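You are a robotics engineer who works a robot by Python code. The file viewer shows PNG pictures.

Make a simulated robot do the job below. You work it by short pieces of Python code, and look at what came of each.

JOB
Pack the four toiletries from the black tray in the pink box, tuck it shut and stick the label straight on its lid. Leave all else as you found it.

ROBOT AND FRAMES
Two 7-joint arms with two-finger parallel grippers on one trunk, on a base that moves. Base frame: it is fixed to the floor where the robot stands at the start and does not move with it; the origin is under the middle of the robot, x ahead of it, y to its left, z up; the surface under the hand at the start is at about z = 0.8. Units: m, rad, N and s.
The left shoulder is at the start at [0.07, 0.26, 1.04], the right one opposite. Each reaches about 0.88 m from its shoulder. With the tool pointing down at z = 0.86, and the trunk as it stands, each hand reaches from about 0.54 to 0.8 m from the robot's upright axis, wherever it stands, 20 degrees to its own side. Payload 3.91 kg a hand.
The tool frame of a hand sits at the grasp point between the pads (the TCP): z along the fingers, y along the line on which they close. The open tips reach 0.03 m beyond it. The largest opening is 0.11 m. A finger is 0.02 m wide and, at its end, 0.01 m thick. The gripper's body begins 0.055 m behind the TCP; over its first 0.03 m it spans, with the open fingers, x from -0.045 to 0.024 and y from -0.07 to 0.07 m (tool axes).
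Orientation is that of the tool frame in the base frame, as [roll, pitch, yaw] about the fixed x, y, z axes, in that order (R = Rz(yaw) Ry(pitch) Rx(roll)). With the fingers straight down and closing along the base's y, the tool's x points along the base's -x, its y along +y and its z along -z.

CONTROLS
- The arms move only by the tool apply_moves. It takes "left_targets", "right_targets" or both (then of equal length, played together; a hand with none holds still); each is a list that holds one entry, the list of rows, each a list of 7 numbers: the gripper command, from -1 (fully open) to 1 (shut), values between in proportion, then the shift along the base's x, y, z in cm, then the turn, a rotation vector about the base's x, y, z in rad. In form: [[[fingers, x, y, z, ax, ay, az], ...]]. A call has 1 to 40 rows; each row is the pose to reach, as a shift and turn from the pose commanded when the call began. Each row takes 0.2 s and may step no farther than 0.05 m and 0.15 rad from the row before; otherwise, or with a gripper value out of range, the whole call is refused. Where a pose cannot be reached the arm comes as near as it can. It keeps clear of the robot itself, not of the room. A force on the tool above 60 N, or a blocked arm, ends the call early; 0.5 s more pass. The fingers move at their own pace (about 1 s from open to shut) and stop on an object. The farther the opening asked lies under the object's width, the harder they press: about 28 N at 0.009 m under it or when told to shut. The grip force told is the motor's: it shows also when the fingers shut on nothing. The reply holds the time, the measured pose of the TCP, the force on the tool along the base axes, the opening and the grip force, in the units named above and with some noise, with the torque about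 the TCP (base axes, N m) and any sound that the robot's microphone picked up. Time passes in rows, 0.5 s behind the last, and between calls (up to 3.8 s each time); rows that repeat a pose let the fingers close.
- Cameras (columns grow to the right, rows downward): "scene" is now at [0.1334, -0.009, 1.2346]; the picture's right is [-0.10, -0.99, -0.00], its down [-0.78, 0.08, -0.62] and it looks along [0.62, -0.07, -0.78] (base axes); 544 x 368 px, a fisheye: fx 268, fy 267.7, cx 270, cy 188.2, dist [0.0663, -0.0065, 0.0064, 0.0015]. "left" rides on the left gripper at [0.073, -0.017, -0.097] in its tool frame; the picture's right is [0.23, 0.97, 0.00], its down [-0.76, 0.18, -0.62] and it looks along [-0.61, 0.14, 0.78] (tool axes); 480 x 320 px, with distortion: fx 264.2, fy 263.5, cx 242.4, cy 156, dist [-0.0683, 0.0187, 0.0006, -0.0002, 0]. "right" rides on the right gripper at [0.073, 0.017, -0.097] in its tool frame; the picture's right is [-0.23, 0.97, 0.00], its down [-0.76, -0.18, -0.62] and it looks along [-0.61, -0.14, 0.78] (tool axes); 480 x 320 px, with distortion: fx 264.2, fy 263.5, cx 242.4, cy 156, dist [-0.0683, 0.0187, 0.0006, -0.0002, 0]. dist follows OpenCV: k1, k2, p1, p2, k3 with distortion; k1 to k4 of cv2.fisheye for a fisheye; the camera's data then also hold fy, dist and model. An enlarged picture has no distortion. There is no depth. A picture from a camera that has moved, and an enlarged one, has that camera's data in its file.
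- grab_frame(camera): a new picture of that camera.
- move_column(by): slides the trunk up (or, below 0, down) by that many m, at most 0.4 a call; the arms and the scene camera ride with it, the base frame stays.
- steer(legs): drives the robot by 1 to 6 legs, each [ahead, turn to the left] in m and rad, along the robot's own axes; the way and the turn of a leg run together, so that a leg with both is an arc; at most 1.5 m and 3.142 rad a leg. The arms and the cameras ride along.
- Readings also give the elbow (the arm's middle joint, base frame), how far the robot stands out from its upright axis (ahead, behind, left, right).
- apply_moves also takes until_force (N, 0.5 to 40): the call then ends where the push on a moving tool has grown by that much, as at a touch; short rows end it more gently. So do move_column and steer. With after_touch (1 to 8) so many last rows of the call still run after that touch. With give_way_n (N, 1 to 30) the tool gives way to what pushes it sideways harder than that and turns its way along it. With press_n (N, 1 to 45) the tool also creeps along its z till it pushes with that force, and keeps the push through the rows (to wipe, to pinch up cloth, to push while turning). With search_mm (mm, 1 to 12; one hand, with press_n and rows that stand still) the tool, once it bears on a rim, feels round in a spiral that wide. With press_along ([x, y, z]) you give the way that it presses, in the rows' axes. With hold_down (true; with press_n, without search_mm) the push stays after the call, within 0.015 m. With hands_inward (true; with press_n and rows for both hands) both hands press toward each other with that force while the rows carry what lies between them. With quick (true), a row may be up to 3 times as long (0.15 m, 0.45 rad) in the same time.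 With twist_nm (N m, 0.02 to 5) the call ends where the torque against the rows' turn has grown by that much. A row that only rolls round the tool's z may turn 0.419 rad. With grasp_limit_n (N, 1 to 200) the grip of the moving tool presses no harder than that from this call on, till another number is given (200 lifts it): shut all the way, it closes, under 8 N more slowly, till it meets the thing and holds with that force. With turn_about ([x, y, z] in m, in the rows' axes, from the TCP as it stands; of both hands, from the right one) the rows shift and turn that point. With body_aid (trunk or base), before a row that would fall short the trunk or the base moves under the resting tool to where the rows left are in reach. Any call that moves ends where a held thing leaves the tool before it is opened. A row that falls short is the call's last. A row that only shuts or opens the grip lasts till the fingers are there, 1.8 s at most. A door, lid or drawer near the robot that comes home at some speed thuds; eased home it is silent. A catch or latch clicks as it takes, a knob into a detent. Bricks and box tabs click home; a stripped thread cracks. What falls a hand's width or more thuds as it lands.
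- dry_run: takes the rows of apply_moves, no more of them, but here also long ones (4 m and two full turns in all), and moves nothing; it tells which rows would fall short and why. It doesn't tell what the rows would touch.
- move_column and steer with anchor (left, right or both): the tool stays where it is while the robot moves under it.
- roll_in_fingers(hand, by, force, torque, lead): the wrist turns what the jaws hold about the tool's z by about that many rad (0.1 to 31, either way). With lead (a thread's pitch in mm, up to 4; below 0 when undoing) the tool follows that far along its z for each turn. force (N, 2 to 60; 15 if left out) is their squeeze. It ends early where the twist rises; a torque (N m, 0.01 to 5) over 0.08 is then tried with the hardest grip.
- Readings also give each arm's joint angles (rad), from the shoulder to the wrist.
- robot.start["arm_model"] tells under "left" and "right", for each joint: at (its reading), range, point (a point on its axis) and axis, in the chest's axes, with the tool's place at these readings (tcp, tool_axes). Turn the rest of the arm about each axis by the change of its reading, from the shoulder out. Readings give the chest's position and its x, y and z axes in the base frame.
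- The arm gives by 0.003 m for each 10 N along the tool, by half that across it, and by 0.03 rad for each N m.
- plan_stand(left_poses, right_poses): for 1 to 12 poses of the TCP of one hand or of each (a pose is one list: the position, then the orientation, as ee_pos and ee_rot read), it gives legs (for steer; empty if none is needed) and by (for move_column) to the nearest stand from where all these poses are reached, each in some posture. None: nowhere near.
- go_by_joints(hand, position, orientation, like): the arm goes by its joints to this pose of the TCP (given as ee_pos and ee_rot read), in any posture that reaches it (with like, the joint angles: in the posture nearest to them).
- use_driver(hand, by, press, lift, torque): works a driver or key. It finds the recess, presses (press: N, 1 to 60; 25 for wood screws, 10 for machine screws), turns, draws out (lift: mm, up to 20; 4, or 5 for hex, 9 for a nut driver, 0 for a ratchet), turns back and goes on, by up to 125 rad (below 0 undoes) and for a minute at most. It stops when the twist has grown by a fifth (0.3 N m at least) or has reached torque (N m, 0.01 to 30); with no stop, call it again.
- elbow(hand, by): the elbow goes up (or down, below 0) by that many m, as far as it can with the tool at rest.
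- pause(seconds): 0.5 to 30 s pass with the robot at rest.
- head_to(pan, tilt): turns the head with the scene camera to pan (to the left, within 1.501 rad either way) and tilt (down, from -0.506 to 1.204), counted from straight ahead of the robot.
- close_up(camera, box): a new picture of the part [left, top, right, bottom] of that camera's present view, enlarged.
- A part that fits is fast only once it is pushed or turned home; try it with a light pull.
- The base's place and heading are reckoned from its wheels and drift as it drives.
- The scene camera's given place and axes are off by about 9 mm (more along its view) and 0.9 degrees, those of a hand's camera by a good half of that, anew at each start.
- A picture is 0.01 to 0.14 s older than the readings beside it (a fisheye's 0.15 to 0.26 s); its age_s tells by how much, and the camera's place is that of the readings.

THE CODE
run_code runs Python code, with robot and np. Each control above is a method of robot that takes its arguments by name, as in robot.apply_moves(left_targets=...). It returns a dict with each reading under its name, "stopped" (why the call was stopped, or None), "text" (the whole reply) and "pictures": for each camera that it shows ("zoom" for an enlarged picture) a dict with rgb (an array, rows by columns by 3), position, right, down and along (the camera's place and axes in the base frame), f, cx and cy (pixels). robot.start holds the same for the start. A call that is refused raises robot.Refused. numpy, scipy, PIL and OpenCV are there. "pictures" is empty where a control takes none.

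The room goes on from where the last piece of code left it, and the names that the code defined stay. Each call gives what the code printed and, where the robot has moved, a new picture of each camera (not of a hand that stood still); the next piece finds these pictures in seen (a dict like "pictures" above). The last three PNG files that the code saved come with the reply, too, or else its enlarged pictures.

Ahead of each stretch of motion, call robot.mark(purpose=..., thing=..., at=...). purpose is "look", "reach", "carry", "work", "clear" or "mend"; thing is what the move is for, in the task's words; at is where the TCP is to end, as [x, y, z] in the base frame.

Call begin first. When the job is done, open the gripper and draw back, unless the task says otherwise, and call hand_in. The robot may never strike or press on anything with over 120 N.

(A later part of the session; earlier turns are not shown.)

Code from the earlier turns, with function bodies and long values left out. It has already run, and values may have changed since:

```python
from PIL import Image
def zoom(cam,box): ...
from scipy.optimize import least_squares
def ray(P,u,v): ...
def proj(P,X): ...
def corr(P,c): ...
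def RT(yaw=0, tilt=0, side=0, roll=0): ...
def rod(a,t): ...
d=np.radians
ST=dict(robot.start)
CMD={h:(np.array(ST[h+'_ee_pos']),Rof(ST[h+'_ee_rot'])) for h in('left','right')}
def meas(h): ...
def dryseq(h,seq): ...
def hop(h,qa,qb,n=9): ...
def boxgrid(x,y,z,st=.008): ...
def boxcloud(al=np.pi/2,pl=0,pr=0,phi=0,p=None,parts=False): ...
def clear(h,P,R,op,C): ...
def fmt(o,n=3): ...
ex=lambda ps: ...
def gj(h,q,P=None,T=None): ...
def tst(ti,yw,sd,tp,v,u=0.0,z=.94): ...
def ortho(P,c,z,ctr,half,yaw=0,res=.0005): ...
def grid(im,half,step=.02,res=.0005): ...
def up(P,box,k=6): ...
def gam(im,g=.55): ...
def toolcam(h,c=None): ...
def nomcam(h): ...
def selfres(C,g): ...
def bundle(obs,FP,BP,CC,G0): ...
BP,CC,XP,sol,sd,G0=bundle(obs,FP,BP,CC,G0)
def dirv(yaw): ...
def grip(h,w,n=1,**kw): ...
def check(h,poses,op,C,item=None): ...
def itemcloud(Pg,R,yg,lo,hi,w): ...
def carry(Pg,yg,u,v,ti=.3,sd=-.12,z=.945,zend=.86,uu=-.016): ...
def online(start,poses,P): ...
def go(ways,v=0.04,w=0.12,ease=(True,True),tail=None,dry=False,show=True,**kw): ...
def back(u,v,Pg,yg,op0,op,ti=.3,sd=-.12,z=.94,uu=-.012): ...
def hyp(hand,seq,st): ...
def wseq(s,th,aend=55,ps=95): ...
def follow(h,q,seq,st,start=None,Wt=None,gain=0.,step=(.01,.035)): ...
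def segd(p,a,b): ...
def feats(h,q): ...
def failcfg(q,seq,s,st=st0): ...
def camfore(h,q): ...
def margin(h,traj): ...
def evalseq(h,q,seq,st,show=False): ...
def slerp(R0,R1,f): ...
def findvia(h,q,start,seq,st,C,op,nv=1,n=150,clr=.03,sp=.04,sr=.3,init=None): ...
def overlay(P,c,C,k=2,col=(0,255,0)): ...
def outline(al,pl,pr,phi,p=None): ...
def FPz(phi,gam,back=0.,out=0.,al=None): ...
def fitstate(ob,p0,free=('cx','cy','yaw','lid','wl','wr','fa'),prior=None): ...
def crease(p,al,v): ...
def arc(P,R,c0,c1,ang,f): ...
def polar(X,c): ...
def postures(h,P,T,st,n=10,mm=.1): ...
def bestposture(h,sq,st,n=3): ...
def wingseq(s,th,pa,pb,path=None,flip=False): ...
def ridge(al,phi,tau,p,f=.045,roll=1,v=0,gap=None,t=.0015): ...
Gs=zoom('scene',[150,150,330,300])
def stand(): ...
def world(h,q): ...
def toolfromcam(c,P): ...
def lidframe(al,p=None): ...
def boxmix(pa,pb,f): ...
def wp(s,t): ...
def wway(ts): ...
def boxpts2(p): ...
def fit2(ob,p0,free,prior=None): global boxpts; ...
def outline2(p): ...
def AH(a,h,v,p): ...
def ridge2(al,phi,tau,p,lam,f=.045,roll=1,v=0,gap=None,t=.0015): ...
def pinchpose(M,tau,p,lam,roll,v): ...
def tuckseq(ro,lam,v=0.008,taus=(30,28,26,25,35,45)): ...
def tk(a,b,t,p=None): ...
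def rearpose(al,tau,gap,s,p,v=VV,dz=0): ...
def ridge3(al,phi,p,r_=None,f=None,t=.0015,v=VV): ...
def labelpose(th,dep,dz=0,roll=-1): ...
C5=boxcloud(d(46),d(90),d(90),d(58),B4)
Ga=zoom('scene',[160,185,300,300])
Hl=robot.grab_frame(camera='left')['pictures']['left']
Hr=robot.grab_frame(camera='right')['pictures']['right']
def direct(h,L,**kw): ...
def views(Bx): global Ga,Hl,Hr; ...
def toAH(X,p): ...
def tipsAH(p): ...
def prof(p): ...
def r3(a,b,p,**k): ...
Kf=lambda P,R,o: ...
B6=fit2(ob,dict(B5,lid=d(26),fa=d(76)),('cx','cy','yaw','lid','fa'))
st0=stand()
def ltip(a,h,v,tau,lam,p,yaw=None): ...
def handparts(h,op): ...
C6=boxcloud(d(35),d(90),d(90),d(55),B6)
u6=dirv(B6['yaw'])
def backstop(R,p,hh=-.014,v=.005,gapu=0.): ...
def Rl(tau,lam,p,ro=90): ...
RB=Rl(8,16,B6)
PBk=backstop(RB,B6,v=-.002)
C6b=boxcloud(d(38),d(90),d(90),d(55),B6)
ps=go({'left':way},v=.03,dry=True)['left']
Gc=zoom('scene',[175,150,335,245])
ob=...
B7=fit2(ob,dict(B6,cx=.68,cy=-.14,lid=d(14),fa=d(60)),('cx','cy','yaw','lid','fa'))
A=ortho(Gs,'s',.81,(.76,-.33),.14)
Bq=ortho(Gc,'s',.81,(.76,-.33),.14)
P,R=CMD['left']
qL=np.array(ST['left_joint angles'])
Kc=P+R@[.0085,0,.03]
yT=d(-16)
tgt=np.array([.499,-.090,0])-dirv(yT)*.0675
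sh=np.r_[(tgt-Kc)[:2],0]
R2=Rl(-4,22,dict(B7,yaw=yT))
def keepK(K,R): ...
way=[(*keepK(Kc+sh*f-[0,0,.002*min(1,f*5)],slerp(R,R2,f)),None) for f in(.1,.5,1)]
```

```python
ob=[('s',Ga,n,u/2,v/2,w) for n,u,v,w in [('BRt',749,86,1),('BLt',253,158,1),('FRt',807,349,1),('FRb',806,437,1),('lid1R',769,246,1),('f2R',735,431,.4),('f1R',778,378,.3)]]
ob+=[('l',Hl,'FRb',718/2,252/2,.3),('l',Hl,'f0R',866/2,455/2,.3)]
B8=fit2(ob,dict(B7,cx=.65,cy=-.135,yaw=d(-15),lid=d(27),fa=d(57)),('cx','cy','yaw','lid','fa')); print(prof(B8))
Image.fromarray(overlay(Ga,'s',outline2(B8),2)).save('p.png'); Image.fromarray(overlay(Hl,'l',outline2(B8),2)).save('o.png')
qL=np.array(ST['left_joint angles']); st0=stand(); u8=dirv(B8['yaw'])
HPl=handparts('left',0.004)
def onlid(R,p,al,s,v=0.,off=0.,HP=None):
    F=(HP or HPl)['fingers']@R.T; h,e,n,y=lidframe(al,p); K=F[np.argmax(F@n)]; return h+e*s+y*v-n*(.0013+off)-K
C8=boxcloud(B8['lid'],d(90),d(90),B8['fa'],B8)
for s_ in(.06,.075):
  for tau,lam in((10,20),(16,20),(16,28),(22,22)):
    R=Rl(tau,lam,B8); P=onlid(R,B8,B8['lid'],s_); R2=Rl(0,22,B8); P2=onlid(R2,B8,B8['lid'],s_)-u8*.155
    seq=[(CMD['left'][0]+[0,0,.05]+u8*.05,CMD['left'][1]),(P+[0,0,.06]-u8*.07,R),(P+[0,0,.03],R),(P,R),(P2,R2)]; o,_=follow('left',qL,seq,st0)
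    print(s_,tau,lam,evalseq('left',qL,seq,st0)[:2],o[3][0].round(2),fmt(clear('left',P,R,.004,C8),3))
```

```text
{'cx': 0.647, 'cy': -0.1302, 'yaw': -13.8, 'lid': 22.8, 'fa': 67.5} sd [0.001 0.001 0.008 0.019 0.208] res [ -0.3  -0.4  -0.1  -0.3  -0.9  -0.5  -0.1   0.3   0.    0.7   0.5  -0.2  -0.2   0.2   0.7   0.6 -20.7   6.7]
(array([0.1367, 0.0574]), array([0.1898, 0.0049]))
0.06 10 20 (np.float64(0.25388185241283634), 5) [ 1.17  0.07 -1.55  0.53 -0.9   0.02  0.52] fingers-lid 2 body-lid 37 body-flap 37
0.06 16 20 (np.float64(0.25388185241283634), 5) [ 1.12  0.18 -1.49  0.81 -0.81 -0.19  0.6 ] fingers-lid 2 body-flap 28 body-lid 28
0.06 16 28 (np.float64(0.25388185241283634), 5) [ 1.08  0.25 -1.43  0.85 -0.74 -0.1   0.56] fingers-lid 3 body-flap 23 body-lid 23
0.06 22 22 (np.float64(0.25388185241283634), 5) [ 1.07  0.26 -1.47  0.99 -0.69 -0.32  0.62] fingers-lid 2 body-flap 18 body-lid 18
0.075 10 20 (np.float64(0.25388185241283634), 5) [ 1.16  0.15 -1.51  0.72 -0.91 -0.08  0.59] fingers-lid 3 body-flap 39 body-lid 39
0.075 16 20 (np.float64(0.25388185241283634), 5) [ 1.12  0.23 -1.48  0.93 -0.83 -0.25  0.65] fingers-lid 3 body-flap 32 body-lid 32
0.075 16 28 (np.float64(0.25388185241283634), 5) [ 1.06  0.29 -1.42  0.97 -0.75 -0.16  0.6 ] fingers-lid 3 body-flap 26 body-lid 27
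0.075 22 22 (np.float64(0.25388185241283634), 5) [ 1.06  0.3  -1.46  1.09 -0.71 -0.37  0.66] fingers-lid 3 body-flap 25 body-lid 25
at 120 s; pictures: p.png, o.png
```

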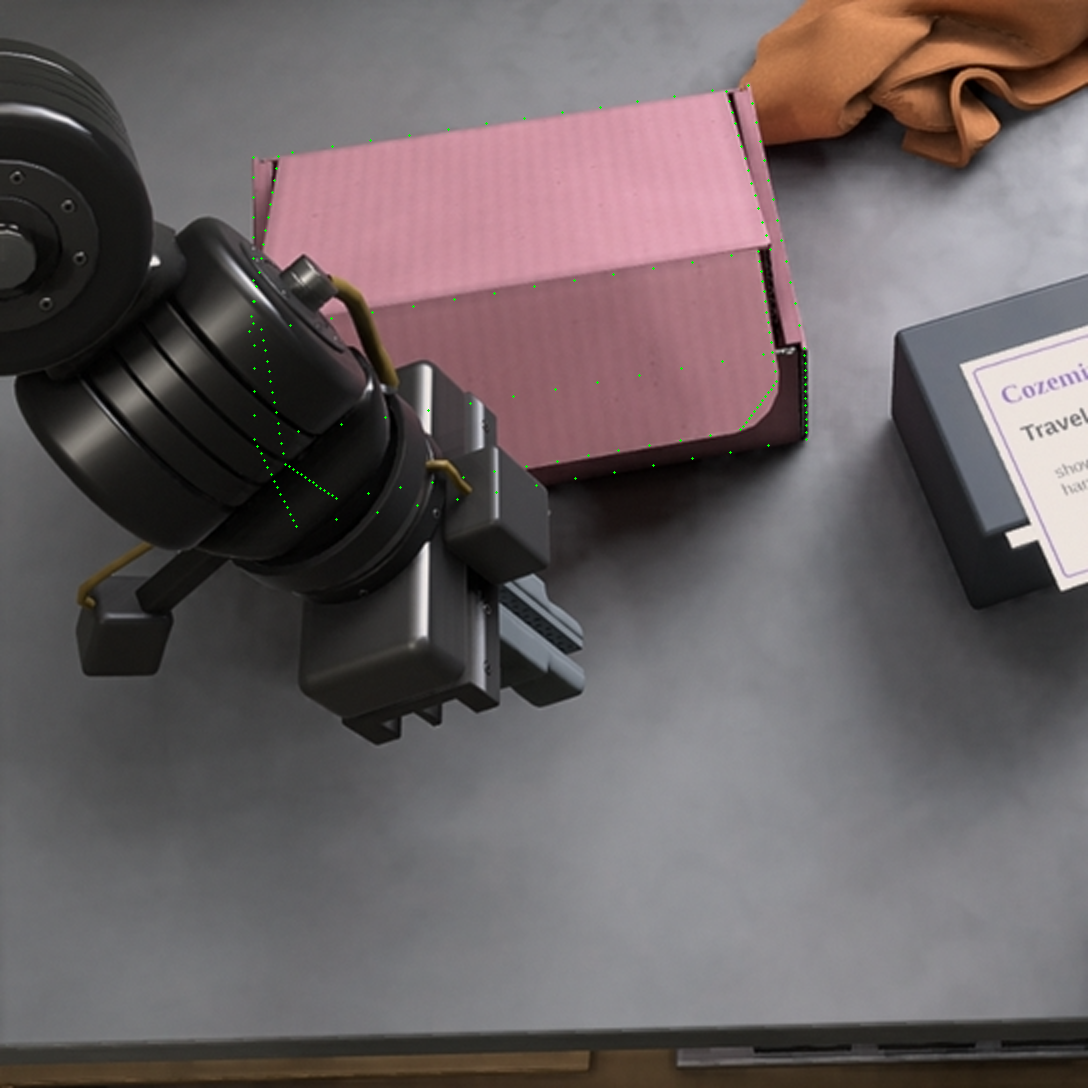

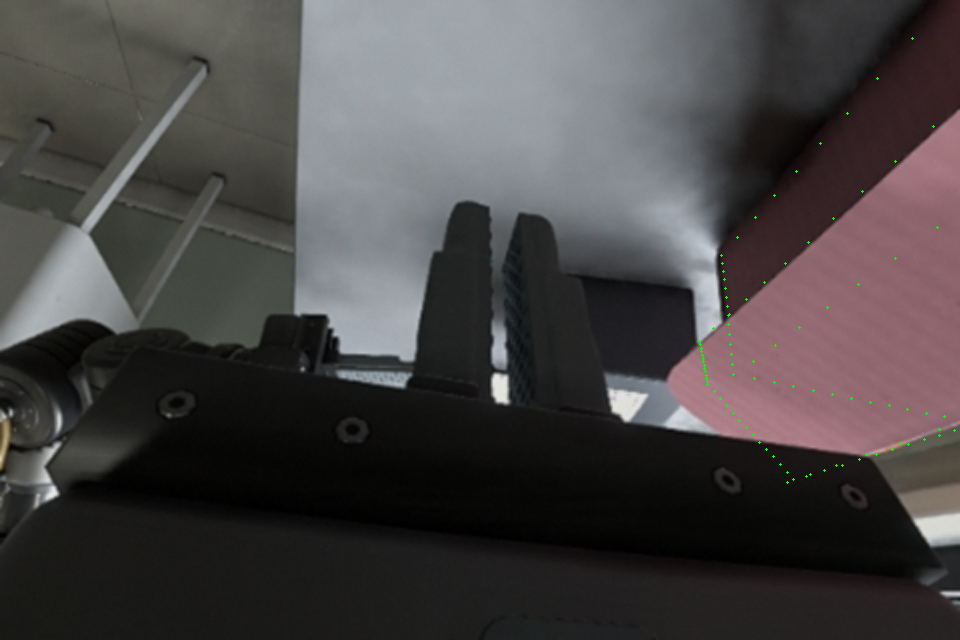

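```python
B8['fa']=d(52); C8=boxcloud(d(26),d(90),d(90),d(50),B8)
RP=Rl(15,23,B8); PP=onlid(RP,B8,B8['lid'],.06,v=-.002); P,R=CMD['left']
way=[(P+[0,0,.05]+u8*.035,slerp(R,RP,.25),0.004),(PP+[0,0,.068]-u8*.075,slerp(R,RP,.8),0.002),(PP+[0,0,.04]-u8*.012,RP,0.002),(PP+[0,0,.01],RP,0.002)]
ps=go({'left':way},v=.03,dry=True)['left']; print(check('left',ps[:-4],.004,C8))
robot.mark(purpose='mend',thing='pink box, back to its place',at=(PP-u8*.152).tolist())
r=go({'left':way},v=.03)
r=go({'left':[(PP-[0,0,.003],RP,None)]},v=.004,ease=(False,False),until_force=2.5)
PP=CMD['left'][0]; RP2=Rl(0,22,B8); 
def lerpK(P,R,R2,sh,f,p,al):
    n=lidframe(al,p)[2]; K=lambda R:(HPl['fingers']@R.T)[np.argmax(HPl['fingers']@R.T@n)]; Rr=slerp(R,R2,f); return P+K(R)+sh*f-K(Rr),Rr
shP=np.array([.497-B8['cx'],-.091-B8['cy'],-.003]); print(shP)
r=go({'left':[(*lerpK(PP,RP,RP2,shP,f,B8,d(22)),None) for f in(.15,.35)]},v=.014)
views(dict(B8,cx=B8['cx']+shP[0]*.35,cy=B8['cy']+shP[1]*.35))
```

```text
12 rows; DRY: every row is in reach
fingers-flap 29@6 | fingers-lid 29@6 | body-flap 83@0 | fingers-walls 93@6 | body-lid 94@7 | fingers-wingR 95@7
left stopped:  pos [ 0.6703 -0.1336  0.9525] err mm [-0.6  1.1 -0.4] rot err [ 0.    -0.002  0.001] F [0.2, -0.1, -0.2] tq [-0.01, -0.01, 0.0] open 0.0034 grip 0.1 q [1.117, 0.211, -1.44, 0.836, -0.827, -0.161, 0.581] chest 1.421
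left stopped: stopped in row 4 (left hand): the force on the tool changed by as much pos [ 0.6705 -0.1348  0.9436] err mm [-0.4 -0.1  3.7] rot err [ 0.    -0.002  0.001] F [-0.5, 0.0, 0.3] tq [-0.01, 0.04, -0.02] open 0.0029 grip 0.1 q [1.105, 0.195, -1.447, 0.796, -0.806, -0.145, 0.559] chest 1.421
[-0.15    0.0392 -0.003 ]
left stopped:  pos [ 0.6209 -0.1219  0.9411] err mm [-0.3  0.2 -1. ] rot err [ 0.    -0.004 -0.004] F [1.1, -0.9, 1.5] tq [-0.07, 0.01, 0.0] open 0.0024 grip 0.0 q [1.068, 0.274, -1.414, 1.023, -0.908, -0.223, 0.656] chest 1.421
at 125 s; pictures: scene, left, p.png, o.png
```

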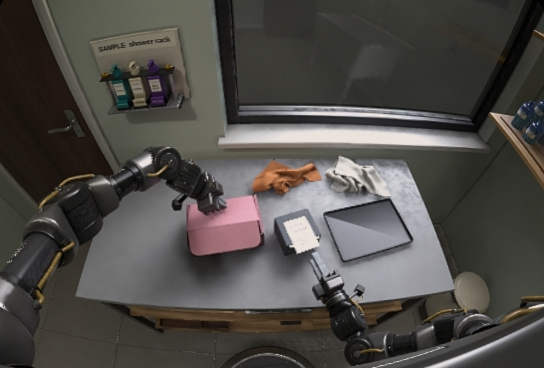

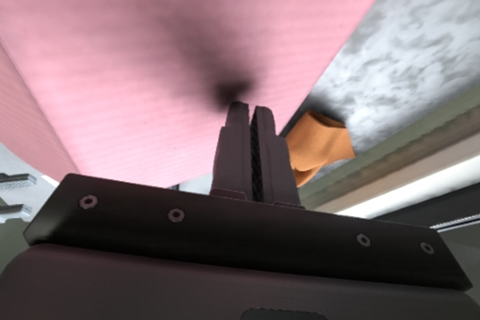

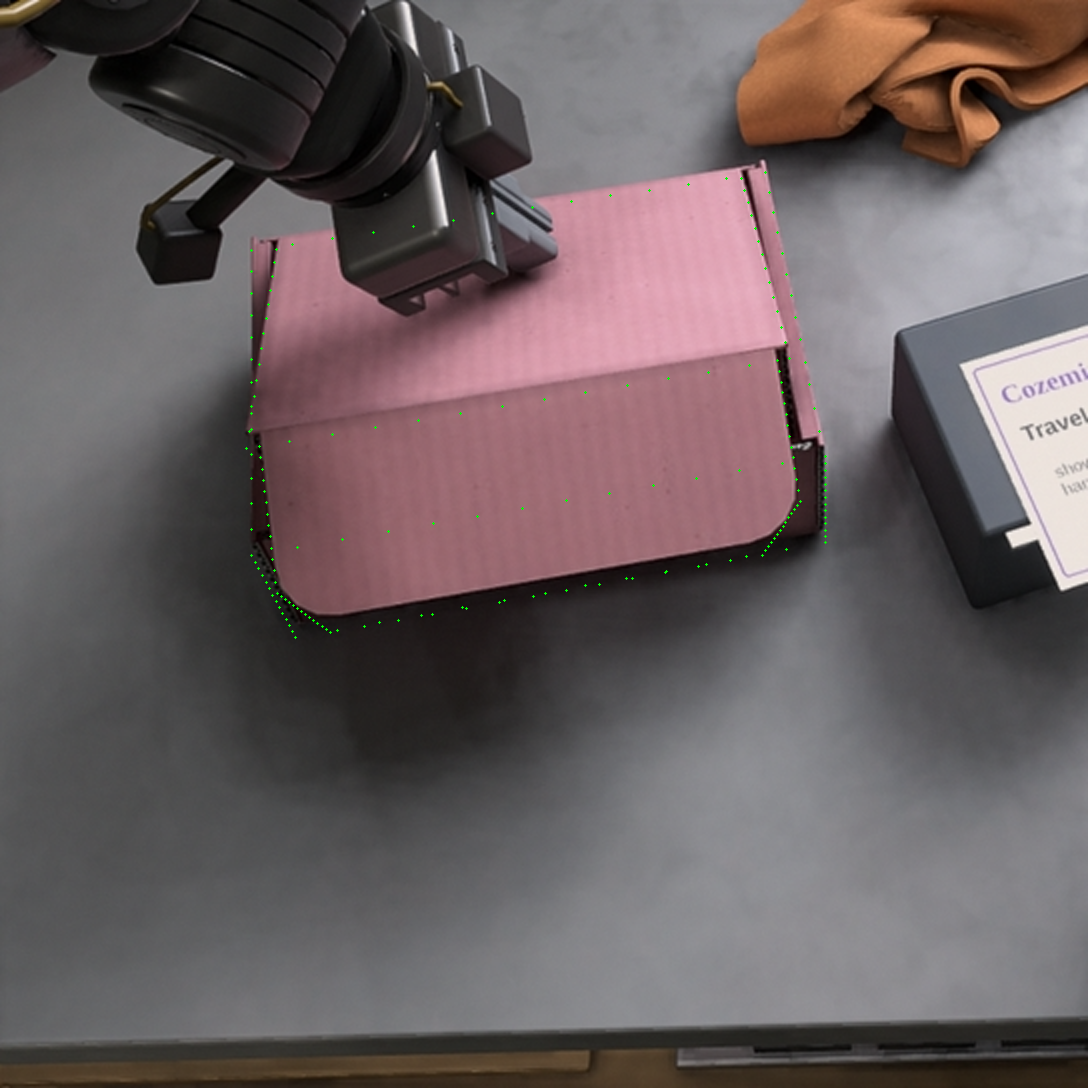

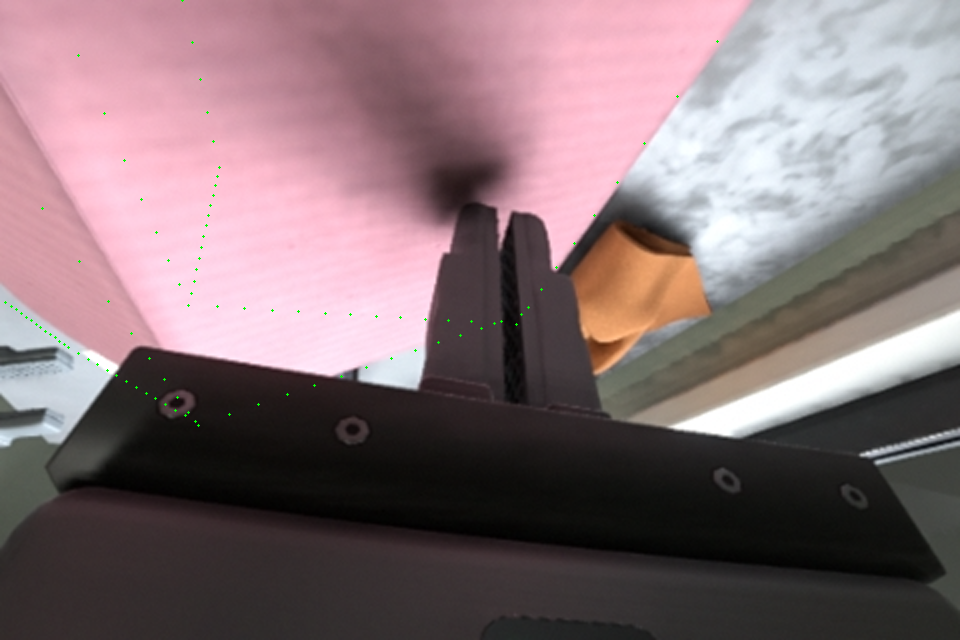

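```python
r=go({'left':[(*lerpK(PP,RP,RP2,shP,f,B8,d(22)),None) for f in(.55,.8,1.02)]},v=.018)
B9=dict(B8,cx=.497,cy=-.091); views(B9)
Gr=zoom('right',[170,80,350,230]); Image.fromarray(overlay(Gr,'r',outline2(B9),2)).save('f.png')
```

```text
left stopped:  pos [ 0.5256 -0.097   0.9374] err mm [-0.1  1.  -1.2] rot err [-0.005 -0.003  0.004] F [0.6, 0.2, 2.5] tq [0.0, 0.03, -0.01] open 0.0024 grip 0.0 q [0.99, 0.361, -1.372, 1.326, -1.072, -0.272, 0.836] chest 1.421
at 127 s; pictures: scene, left, p.png, o.png, f.png
```

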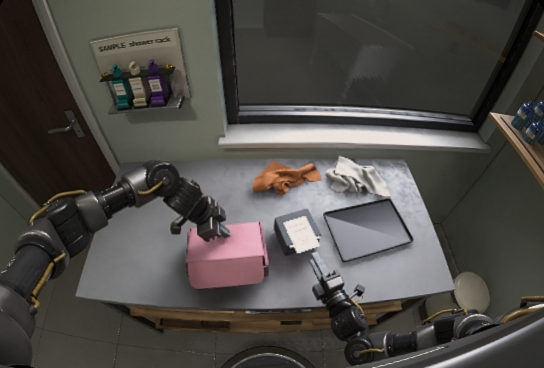

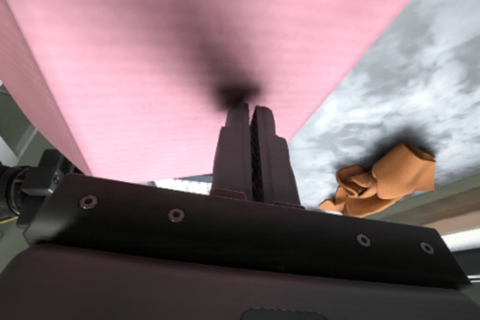

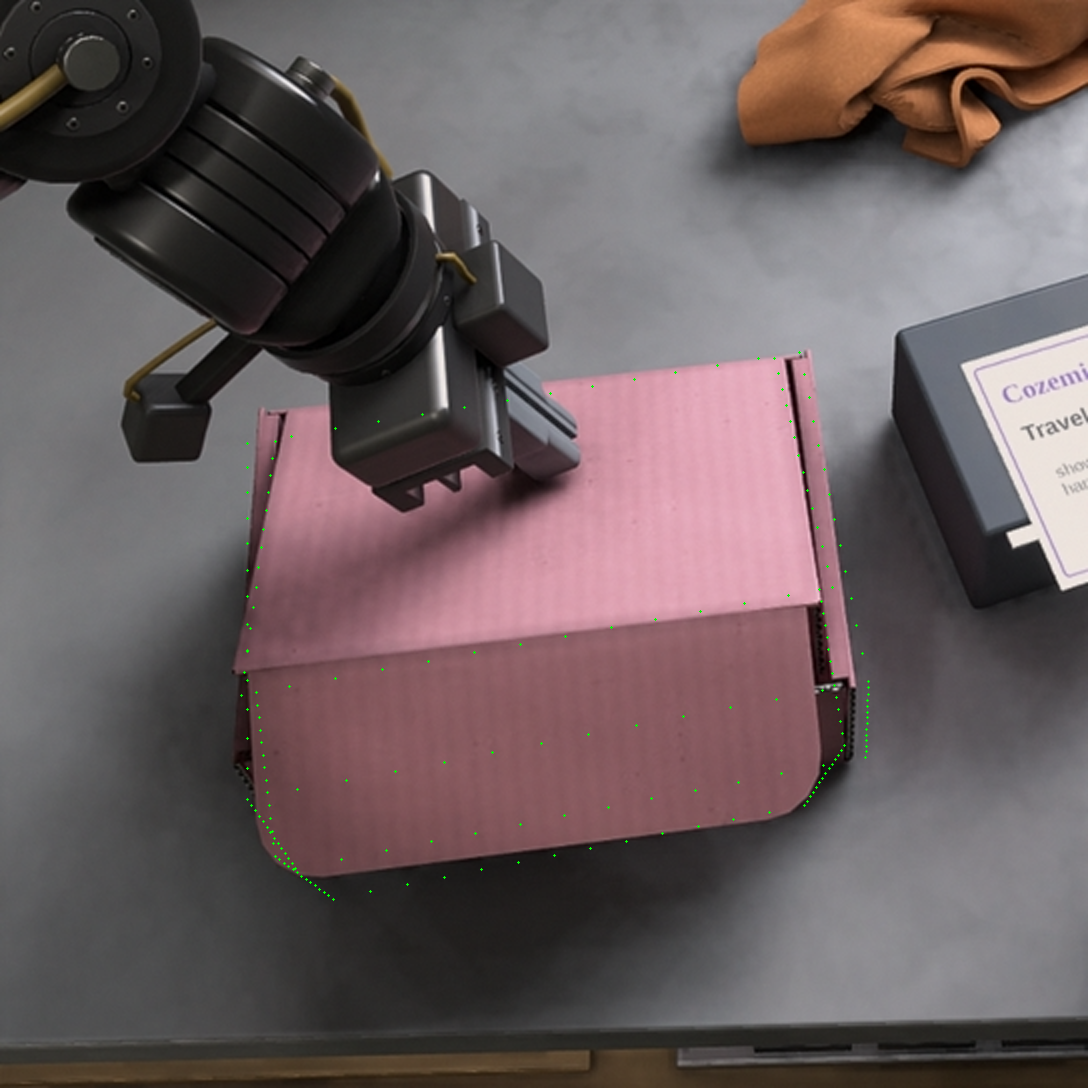

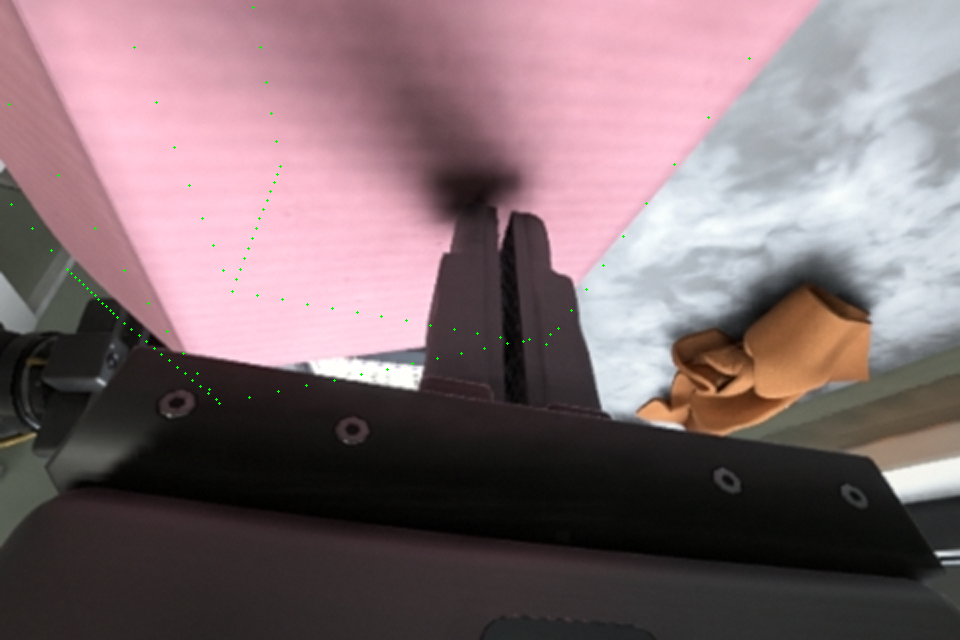

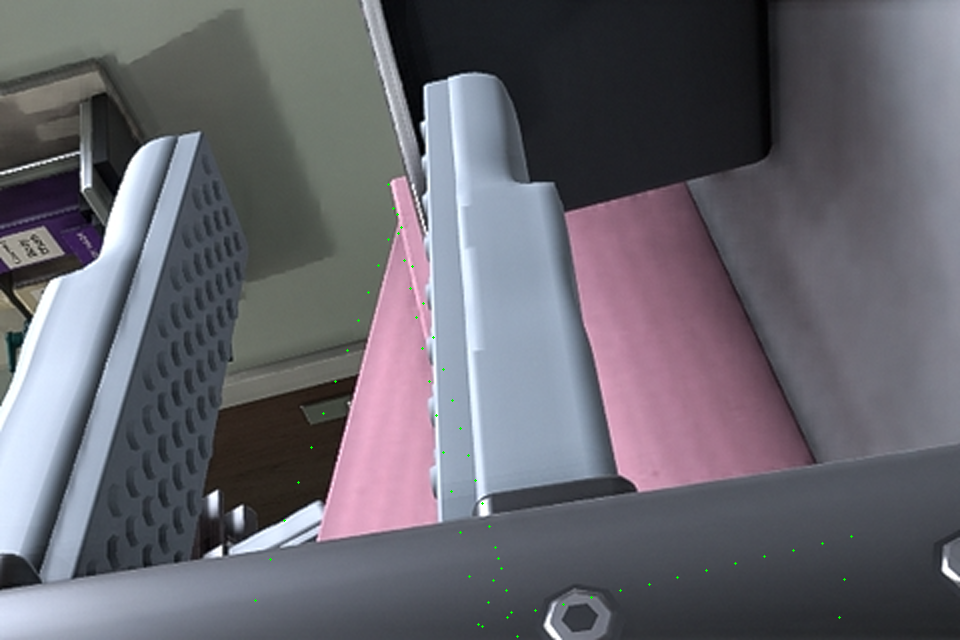

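```python
ob=[('s',Ga,'BLt',259/2,408/2,1),('s',Ga,'BRt',810/2,351/2,1),('s',Ga,'FRt',856/2,684/2,1),('s',Ga,'FRb',853/2,759/2,1),('s',Ga,'FLt',234/2,765/2,1),('s',Ga,'lid1L',232/2,671/2,1),('s',Ga,'lid1R',821/2,602/2,1),('s',Ga,'f2L',160,877/2,.5),('s',Ga,'f2R',775/2,816/2,.5),('s',Ga,'f1R',410,772/2,.5)]
B10=fit2(ob,dict(B9,lid=d(17)),('cx','cy','yaw','lid','fa'),prior={'fa':(d(52),d(6))})
views(B10)
Image.fromarray(Hr['rgb']).resize((960,640)).save('r.png')
```

```text
{'cx': 0.5039, 'cy': -0.0926, 'yaw': -17.6, 'lid': 20.1, 'fa': 52.1} sd [0.001 0.001 0.005 0.012 0.072] res [ 0.1  0.6 -0.1  0.  -0.4  0.2 -0.1  0.3 -0.1 -0.9  0.5  0.4 -0.   0.  -0.9 -0.1  0.6 -0.   0.4 -1.6]
at 127 s; pictures: p.png, o.png, r.png
```

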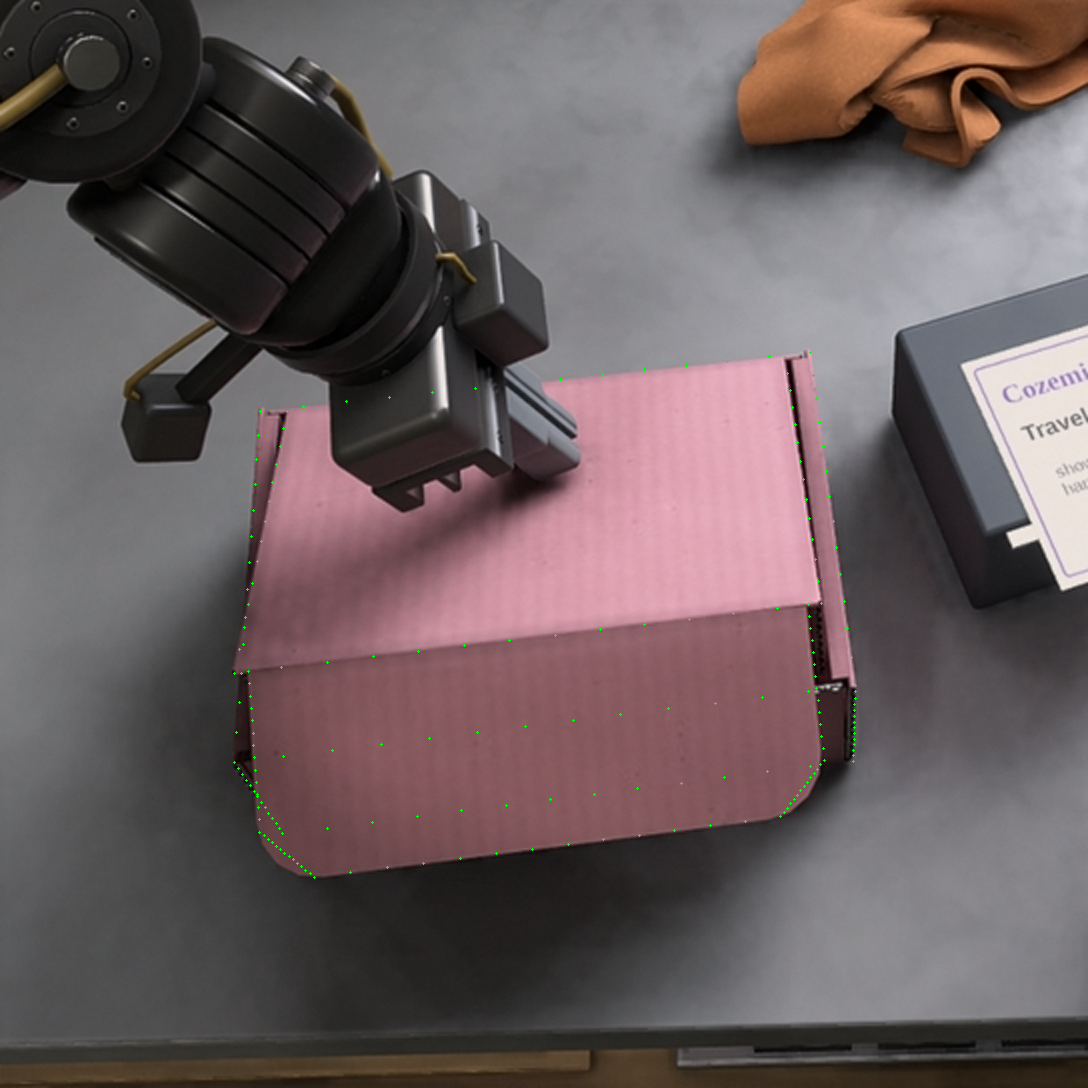

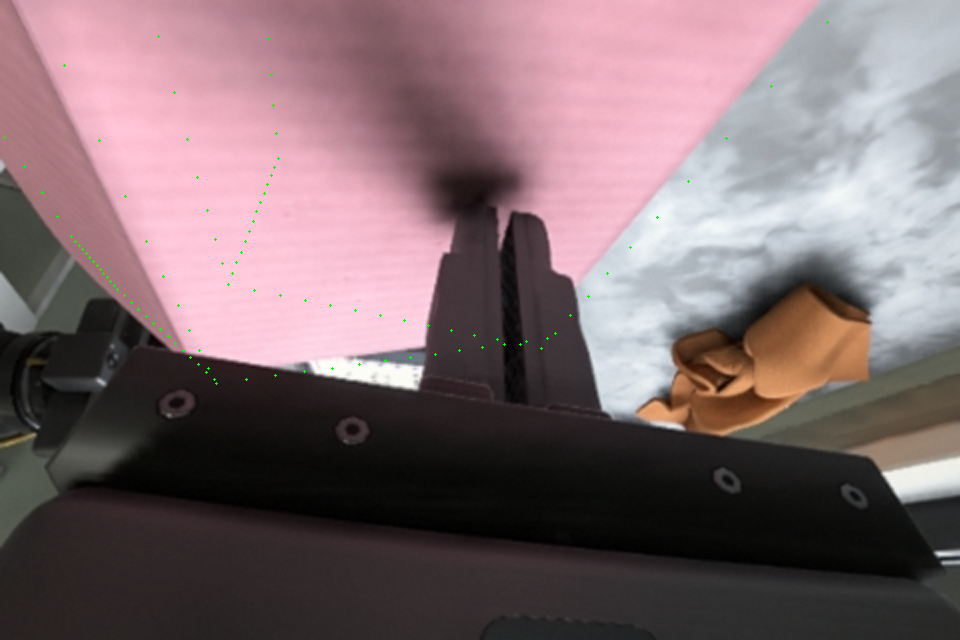

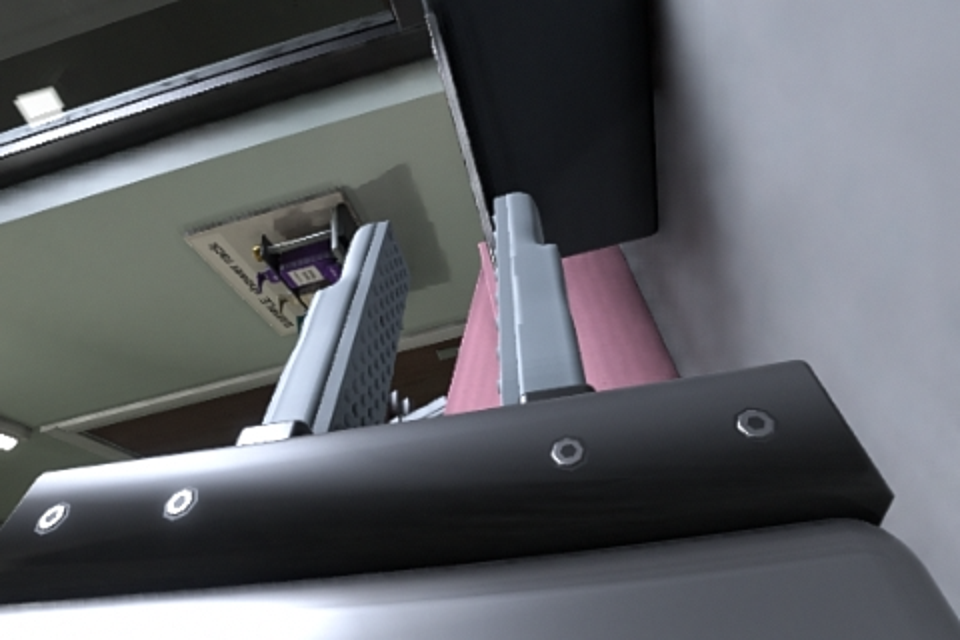

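```python
B=B10
Pl,Rl_=meas('left'); HPl=handparts('left',0.002); HPr=handparts('right',0.002)
X=np.array([toAH(x,B) for x in HPl['fingers']@Rl_.T+Pl]); an=np.degrees(np.arctan2(X[:,1]-.0013,X[:,0])); i=an.argmin(); print('left contact',X[i].round(4),an[i])
print({k:ST[k] for k in ST if 'stand' in k or 'out' in k})
def Rr(psi,th,p): return RT(p['yaw']+d(psi),np.pi/2-d(th),roll=-np.pi/2)
def tipat(R,a,h,v,p): return AH(a,h,v,p)-.03*R[:,2]
def onflap(R,p,al,phi,f,v=0.,off=0.):
    h,e,n,y=lidframe(d(al),p); ph=d(phi); fd=e*np.cos(ph)+n*np.sin(ph); fn=-e*np.sin(ph)+n*np.cos(ph)
    F=HPr['fingers']@R.T; K=F[np.argmax(F@fn)]; return h+e*p['L']+fd*f+y*v-fn*(.0013+off)-K
qr=np.array(ST['right_joint angles']); st0=stand()
for psi in (25,35,45,55):
  for th0,th1 in ((12,30),(20,35),(25,40)):
    Ra=Rr(psi,th0,B); Rb=Rr(psi,th1,B); Rm=slerp(CMD['right'][1],Ra,.6)
    seq=[(tipat(Rm,.225,-.008,-.17,B),Rm),(tipat(Ra,.21,-.018,-.09,B),Ra),(tipat(Ra,.178,-.010,-.055,B),Ra),(tipat(Ra,.165,.06,-.04,B),Ra),(tipat(Ra,.207,.065,-.035,B),Ra),(tipat(Rb,.205,.105,-.02,B),Rb)]
    seq+=[(onflap(Rb,B,38,ph,.055,0,o),Rb) for ph,o in((50,.012),(70,0),(90,0),(112,0))]
    print(psi,th0,th1,evalseq('right',qr,seq,st0),dryseq('right',seq)[:150])
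```

```text
left contact [ 0.0642  0.0208 -0.0005] 16.895549033949834
{'stands out': [0.593, 0.284, 0.442, 0.481], "right joints allow a turn about the tool's z of": [4.712, -2.269], "left joints allow a turn about the tool's z of": [4.363, -2.443]}
25 12 30 (np.float64(0.1910893249586949), 5, np.float64(0.158), array([ 0.2985,  0.1252, -1.5227,  1.5961,  0.8627, -0.7256, -1.2702])) every row is in reach
25 20 35 (np.float64(0.12661136895058345), 5, np.float64(0.154), array([ 0.2847,  0.1152, -1.4532,  1.6377,  0.8047, -0.835 , -1.3095])) every row is in reach
25 25 40 (np.float64(0.016354473379257772), 5, np.float64(0.152), array([ 0.2458,  0.0882, -1.3468,  1.668 ,  0.7409, -0.9322, -1.3798])) every row is in reach
35 12 30 (np.float64(0.2678226801152057), 5, np.float64(0.152), array([ 0.4233,  0.2386, -1.6084,  1.6575,  0.6394, -0.7108, -1.0719])) every row is in reach
35 20 35 (np.float64(0.2716118633774398), 5, np.float64(0.146), array([ 0.409 ,  0.2347, -1.5258,  1.6979,  0.5288, -0.8213, -1.0717])) every row is in reach
35 25 40 (np.float64(0.27396119277021835), 5, np.float64(0.141), array([ 0.3483,  0.2116, -1.3757,  1.7269,  0.3904, -0.9205, -1.1129])) every row is in reach
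45 12 30 (np.float64(0.2742381332624504), 5, np.float64(0.145), array([ 0.576 ,  0.3173, -1.7207,  1.6806,  0.4443, -0.6331, -0.8693])) every row is in reach
45 20 35 (np.float64(0.2782214316705569), 5, np.float64(0.137), array([ 0.5937,  0.3164, -1.6714,  1.7179,  0.3096, -0.7405, -0.8103])) every row is in reach
45 25 40 (np.float64(0.2793482972308583), 5, np.float64(0.125), array([ 0.613 ,  0.3083, -1.614 ,  1.743 ,  0.1395, -0.8383, -0.7169])) every row is in reach
55 12 30 (np.float64(0.27799737420645587), 5, np.float64(0.147), array([ 0.7186,  0.3588, -1.825 ,  1.6698,  0.2982, -0.4959, -0.7248])) every row is in reach
55 20 35 (np.float64(0.28003142392368585), 5, np.float64(0.139), array([ 0.7522,  0.3533, -1.7965,  1.7053,  0.1663, -0.5923, -0.6515])) every row is in reach
55 25 40 (np.float64(0.2807136907164718), 5, np.float64(0.131), array([ 0.8   ,  0.337 , -1.7817,  1.7285,  0.0172, -0.6752, -0.538 ])) every row is in reach
at 127 s; pictures: scene
```

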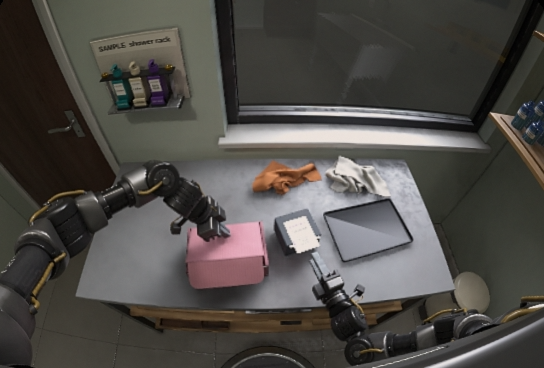

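```python
def linefit(p0,ob,lines,free,prior=None):
    def res(x):
        p=dict(p0,**dict(zip(free,x))); q=boxpts2(p); r=[]
        for c,P,n,u,v,w in ob: r+=list((proj(corr(P,CC[c]),q[n])[0]-[u,v])/P['f']/0.002*w)
        for c,P,a,b,u,v,w in lines:
            Pc=corr(P,CC[c]); rr=np.array(ray(Pc,u,v)); rr=rr[-1] if rr.ndim>1 else rr; o=np.array(Pc['position']); nn=np.cross(q[a]-o,q[b]-o); nn/=np.linalg.norm(nn); r.append(nn@rr/np.linalg.norm(rr)/.004*w)
        r+=[(xx-p0[k])/3 for k,xx in zip(free,x)]
        for k,(m,s) in (prior or {}).items(): r.append((p[k]-m)/s)
        return np.array(r)
    s=least_squares(res,[p0[k] for k in free],loss='soft_l1'); p=dict(p0,**dict(zip(free,map(float,s.x))))
    print({k:(round(p[k],4) if k in('cx','cy','z0') else round(float(np.degrees(p[k])),1)) for k in free},'res',s.fun[:2*len(ob)+len(lines)].round(1)); return p
ln=[('l',Hl,'lid0L','lid0R',409,0,1),('l',Hl,'lid0L','lid0R',290,142,1),('l',Hl,'lid1L','lid1R',7.5,0,1),('l',Hl,'lid1L','lid1R',92,175,1),('l',Hl,'lid0R','lid1R',130,181,1),('l',Hl,'lid0R','lid1R',210,174.5,1)]
B11=linefit(B10,[o[:5]+(o[5]*.5,) for o in ob],ln,('cx','cy','yaw','lid','fa'),prior={'fa':(d(52),d(6))})
Image.fromarray(overlay(Hl,'l',outline2(B11),2)).save('o.png')
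```

```text
{'cx': 0.5, 'cy': -0.0911, 'yaw': -18.0, 'lid': 19.3, 'fa': 56.9} res [ 0.1  1.1  0.2  1.3 -0.3  1.8 -0.1  1.8 -0.5  0.7 -0.   1.9 -0.1  2.2 -0.4  0.4  0.1  0.7  0.1  0.1  0.5  0.2  0.   1.6  2.7  0.3]
at 127 s; pictures: o.png
```

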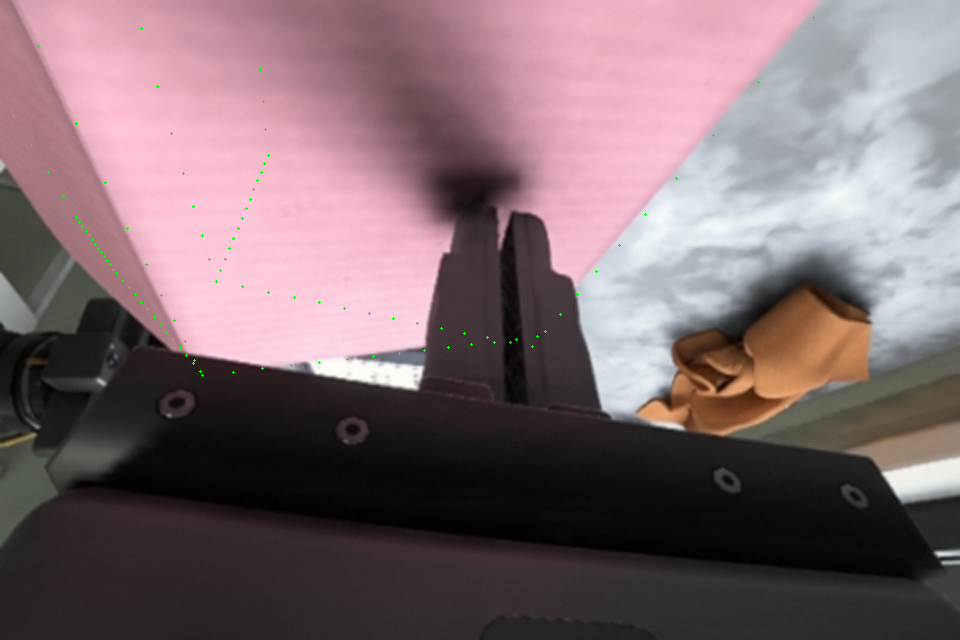

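```python
B=dict(B11,cx=.501,cy=-.0915,yaw=d(-17.8),lid=d(18.5),fa=d(51))
def AHs(X,p):
    h,e,n,y=lidframe(0,p); V=X-h; return np.c_[V@e,V[:,2],V@y]
def alneed(P,R,p,phi=49):
    X=AHs(HPr['fingers']@R.T+P,p); X=X[np.abs(X[:,2])<p['fw']]
    for al in np.arange(60,10,-.25):
        rid,tip=prof(dict(p,lid=d(al),fa=d(phi))); fd=(tip-rid)/p['FL']; fn=np.array([fd[1],-fd[0]]); t=(X[:,:2]-rid)@fd; nn=(X[:,:2]-rid)@fn
        if ((t>0)&(t<p['FL'])&(np.abs(nn)<.0016)).any(): return al
    return None
Ra=Rr(35,18,B); Rb=Rr(35,35,B); Rm=slerp(CMD['right'][1],Ra,.6)
for nm,(a,h,v) in dict(w2=(.212,-.022,-.095),w3=(.178,-.018,-.055),w35=(.172,.02,-.05),w4=(.166,.055,-.04),w4b=(.166,.06,-.04),w4c=(.166,.065,-.04),w5=(.19,.062,-.04),w5b=(.2,.062,-.04),w5c=(.207,.062,-.04)).items():
    print(nm,alneed(tipat(Ra,a,h,v,B),Ra,B,49),alneed(tipat(Ra,a,h,v,B),Ra,B,54))
print(AHs(np.array([CMD['right'][0]+.03*CMD['right'][1][:,2]]),B))
```

```text
w2 12.75 None
w3 19.0 20.5
w35 30.0 31.25
w4 39.75 41.25
w4b 41.25 43.0
w4c 42.5 44.0
w5 37.75 39.25
w5b 36.75 None
w5c None None
[[ 0.1376 -0.0024 -0.2517]]
at 127 s; pictures: none, as the robot has not moved
```

```python
RL3=Rl(-3,22,B)
L1=(onlid(RL3,B,d(19),.064,0,.014),slerp(CMD['left'][1],RL3,.6),None); L2=(onlid(RL3,B,d(39.5),.042,0),RL3,None)
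Wr=[(tipat(Rm,.222,-.012,-.175,B),Rm,.012),(tipat(Ra,.212,-.022,-.10,B),Ra,0.0),(tipat(Ra,.178,-.018,-.058,B),Ra,None),(tipat(Ra,.166,.056,-.04,B),Ra,None),(tipat(Ra,.210,.060,-.036,B),Ra,None),(tipat(slerp(Ra,Rb,.6),.208,.108,-.02,B),slerp(Ra,Rb,.6),None),(onflap(Rb,B,38,50,.055,0,.016),Rb,None)]
Wl=[L1]+[L2]*6
ps=go({'left':Wl,'right':Wr},v=.024,w=.1,dry=True)
Cb=boxcloud(d(24),d(90),d(90),d(52),B); Cb['disp']=C5['disp']; Cb['label']=C5['label']
print(check('right',ps['right'][:9],.02,Cb)); print(min(clear('right',P,R,.02,{})['table'] for P,R in ps['right']))
Cc=boxcloud(d(39),d(90),d(90),d(50),B); print(check('left',ps['left'][-2:],.002,Cc)); print(check('right',ps['right'][-6:],.002,Cc))
for P,R in ps['right']: print(toAH(P+.03*R[:,2],B).round(3),alneed(P,R,B),end='; ')
```

```text
22 rows; DRY: every row is in reach
fingers-flap 23@8 | fingers-label 41@0 | fingers-walls 46@8 | fingers-wingR 66@8 | fingers-disp 67@0 | body-flap 71@8
0.02972474533617886
fingers-lid 3@0 | fingers-walls 28@0 | body-lid 31@0 | body-flap 39@0 | cam-wingL 51@0 | cam-lid 51@0
fingers-flap 14@0 | fingers-lid 53@5 | body-flap 63@5 | cam-flap 72@5 | fingers-walls 82@0 | fingers-wingR 107@0
[ 0.149 -0.003 -0.247] None; [ 0.17  -0.004 -0.236] None; [ 0.191 -0.006 -0.221] None; [ 0.207 -0.008 -0.204] None; [ 0.218 -0.011 -0.185] None; [ 0.224 -0.013 -0.164] None; [ 0.223 -0.017 -0.14 ] None; [ 0.217 -0.021 -0.115] None; [ 0.208 -0.022 -0.094] 13.25; [ 0.192 -0.021 -0.073] 17.25; [ 0.178 -0.018 -0.058] 19.0; [ 0.172 -0.003 -0.051] 24.0; [ 0.168  0.027 -0.046] 32.5; [ 0.166  0.052 -0.042] 39.25; [ 0.176  0.057 -0.038] 39.25; [ 0.206  0.059 -0.038] None; [ 0.211  0.07  -0.032] None; [ 0.21   0.097 -0.026] None; [ 0.207  0.108 -0.018] None; [ 0.193  0.107 -0.004] None; [0.18  0.106 0.007] 50.0; [0.175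 0.106 0.012] 51.0;
at 127 s; pictures: scene
```

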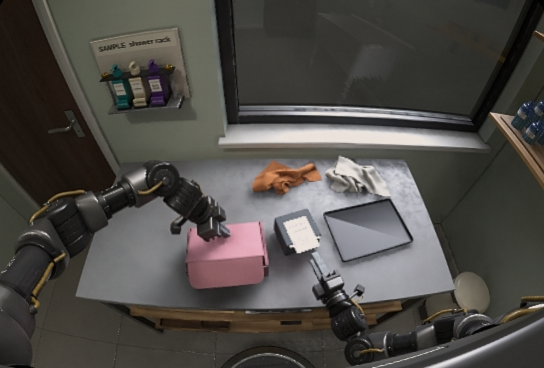

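```python
robot.mark(purpose='work',thing='pink box lid and its tuck flap',at=[float(x) for x in Wr[-1][0]])
r=go({'left':Wl,'right':Wr},v=.024,w=.1)
views(dict(B,lid=d(38),fa=d(50))); Image.fromarray(overlay(Hr,'r',outline2(dict(B,lid=d(38),fa=d(50))),2)).save('r.png')
```

```text
left stopped:  pos [ 0.5547 -0.1058  0.9427] err mm [-0.4  1.3 -1.1] rot err [ 0.001 -0.008  0.002] F [1.0, -0.4, -0.3] tq [-0.03, -0.01, 0.0] open 0.0026 grip 0.1 q [1.068, 0.272, -1.401, 1.08, -1.127, -0.11, 0.674] chest 1.421
right stopped:  pos [ 0.3861 -0.058   1.0091] err mm [-0.3 -0.9  1.1] rot err [ 0.003  0.001 -0.006] F [0.0, 0.3, 0.5] tq [0.0, 0.0, -0.06] open 0.0 grip 21.4 q [0.398, 0.192, -1.583, 1.96, 0.888, -1.038, -1.435] chest 1.421
at 132 s; pictures: scene, right, left, p.png, o.png, r.png
```

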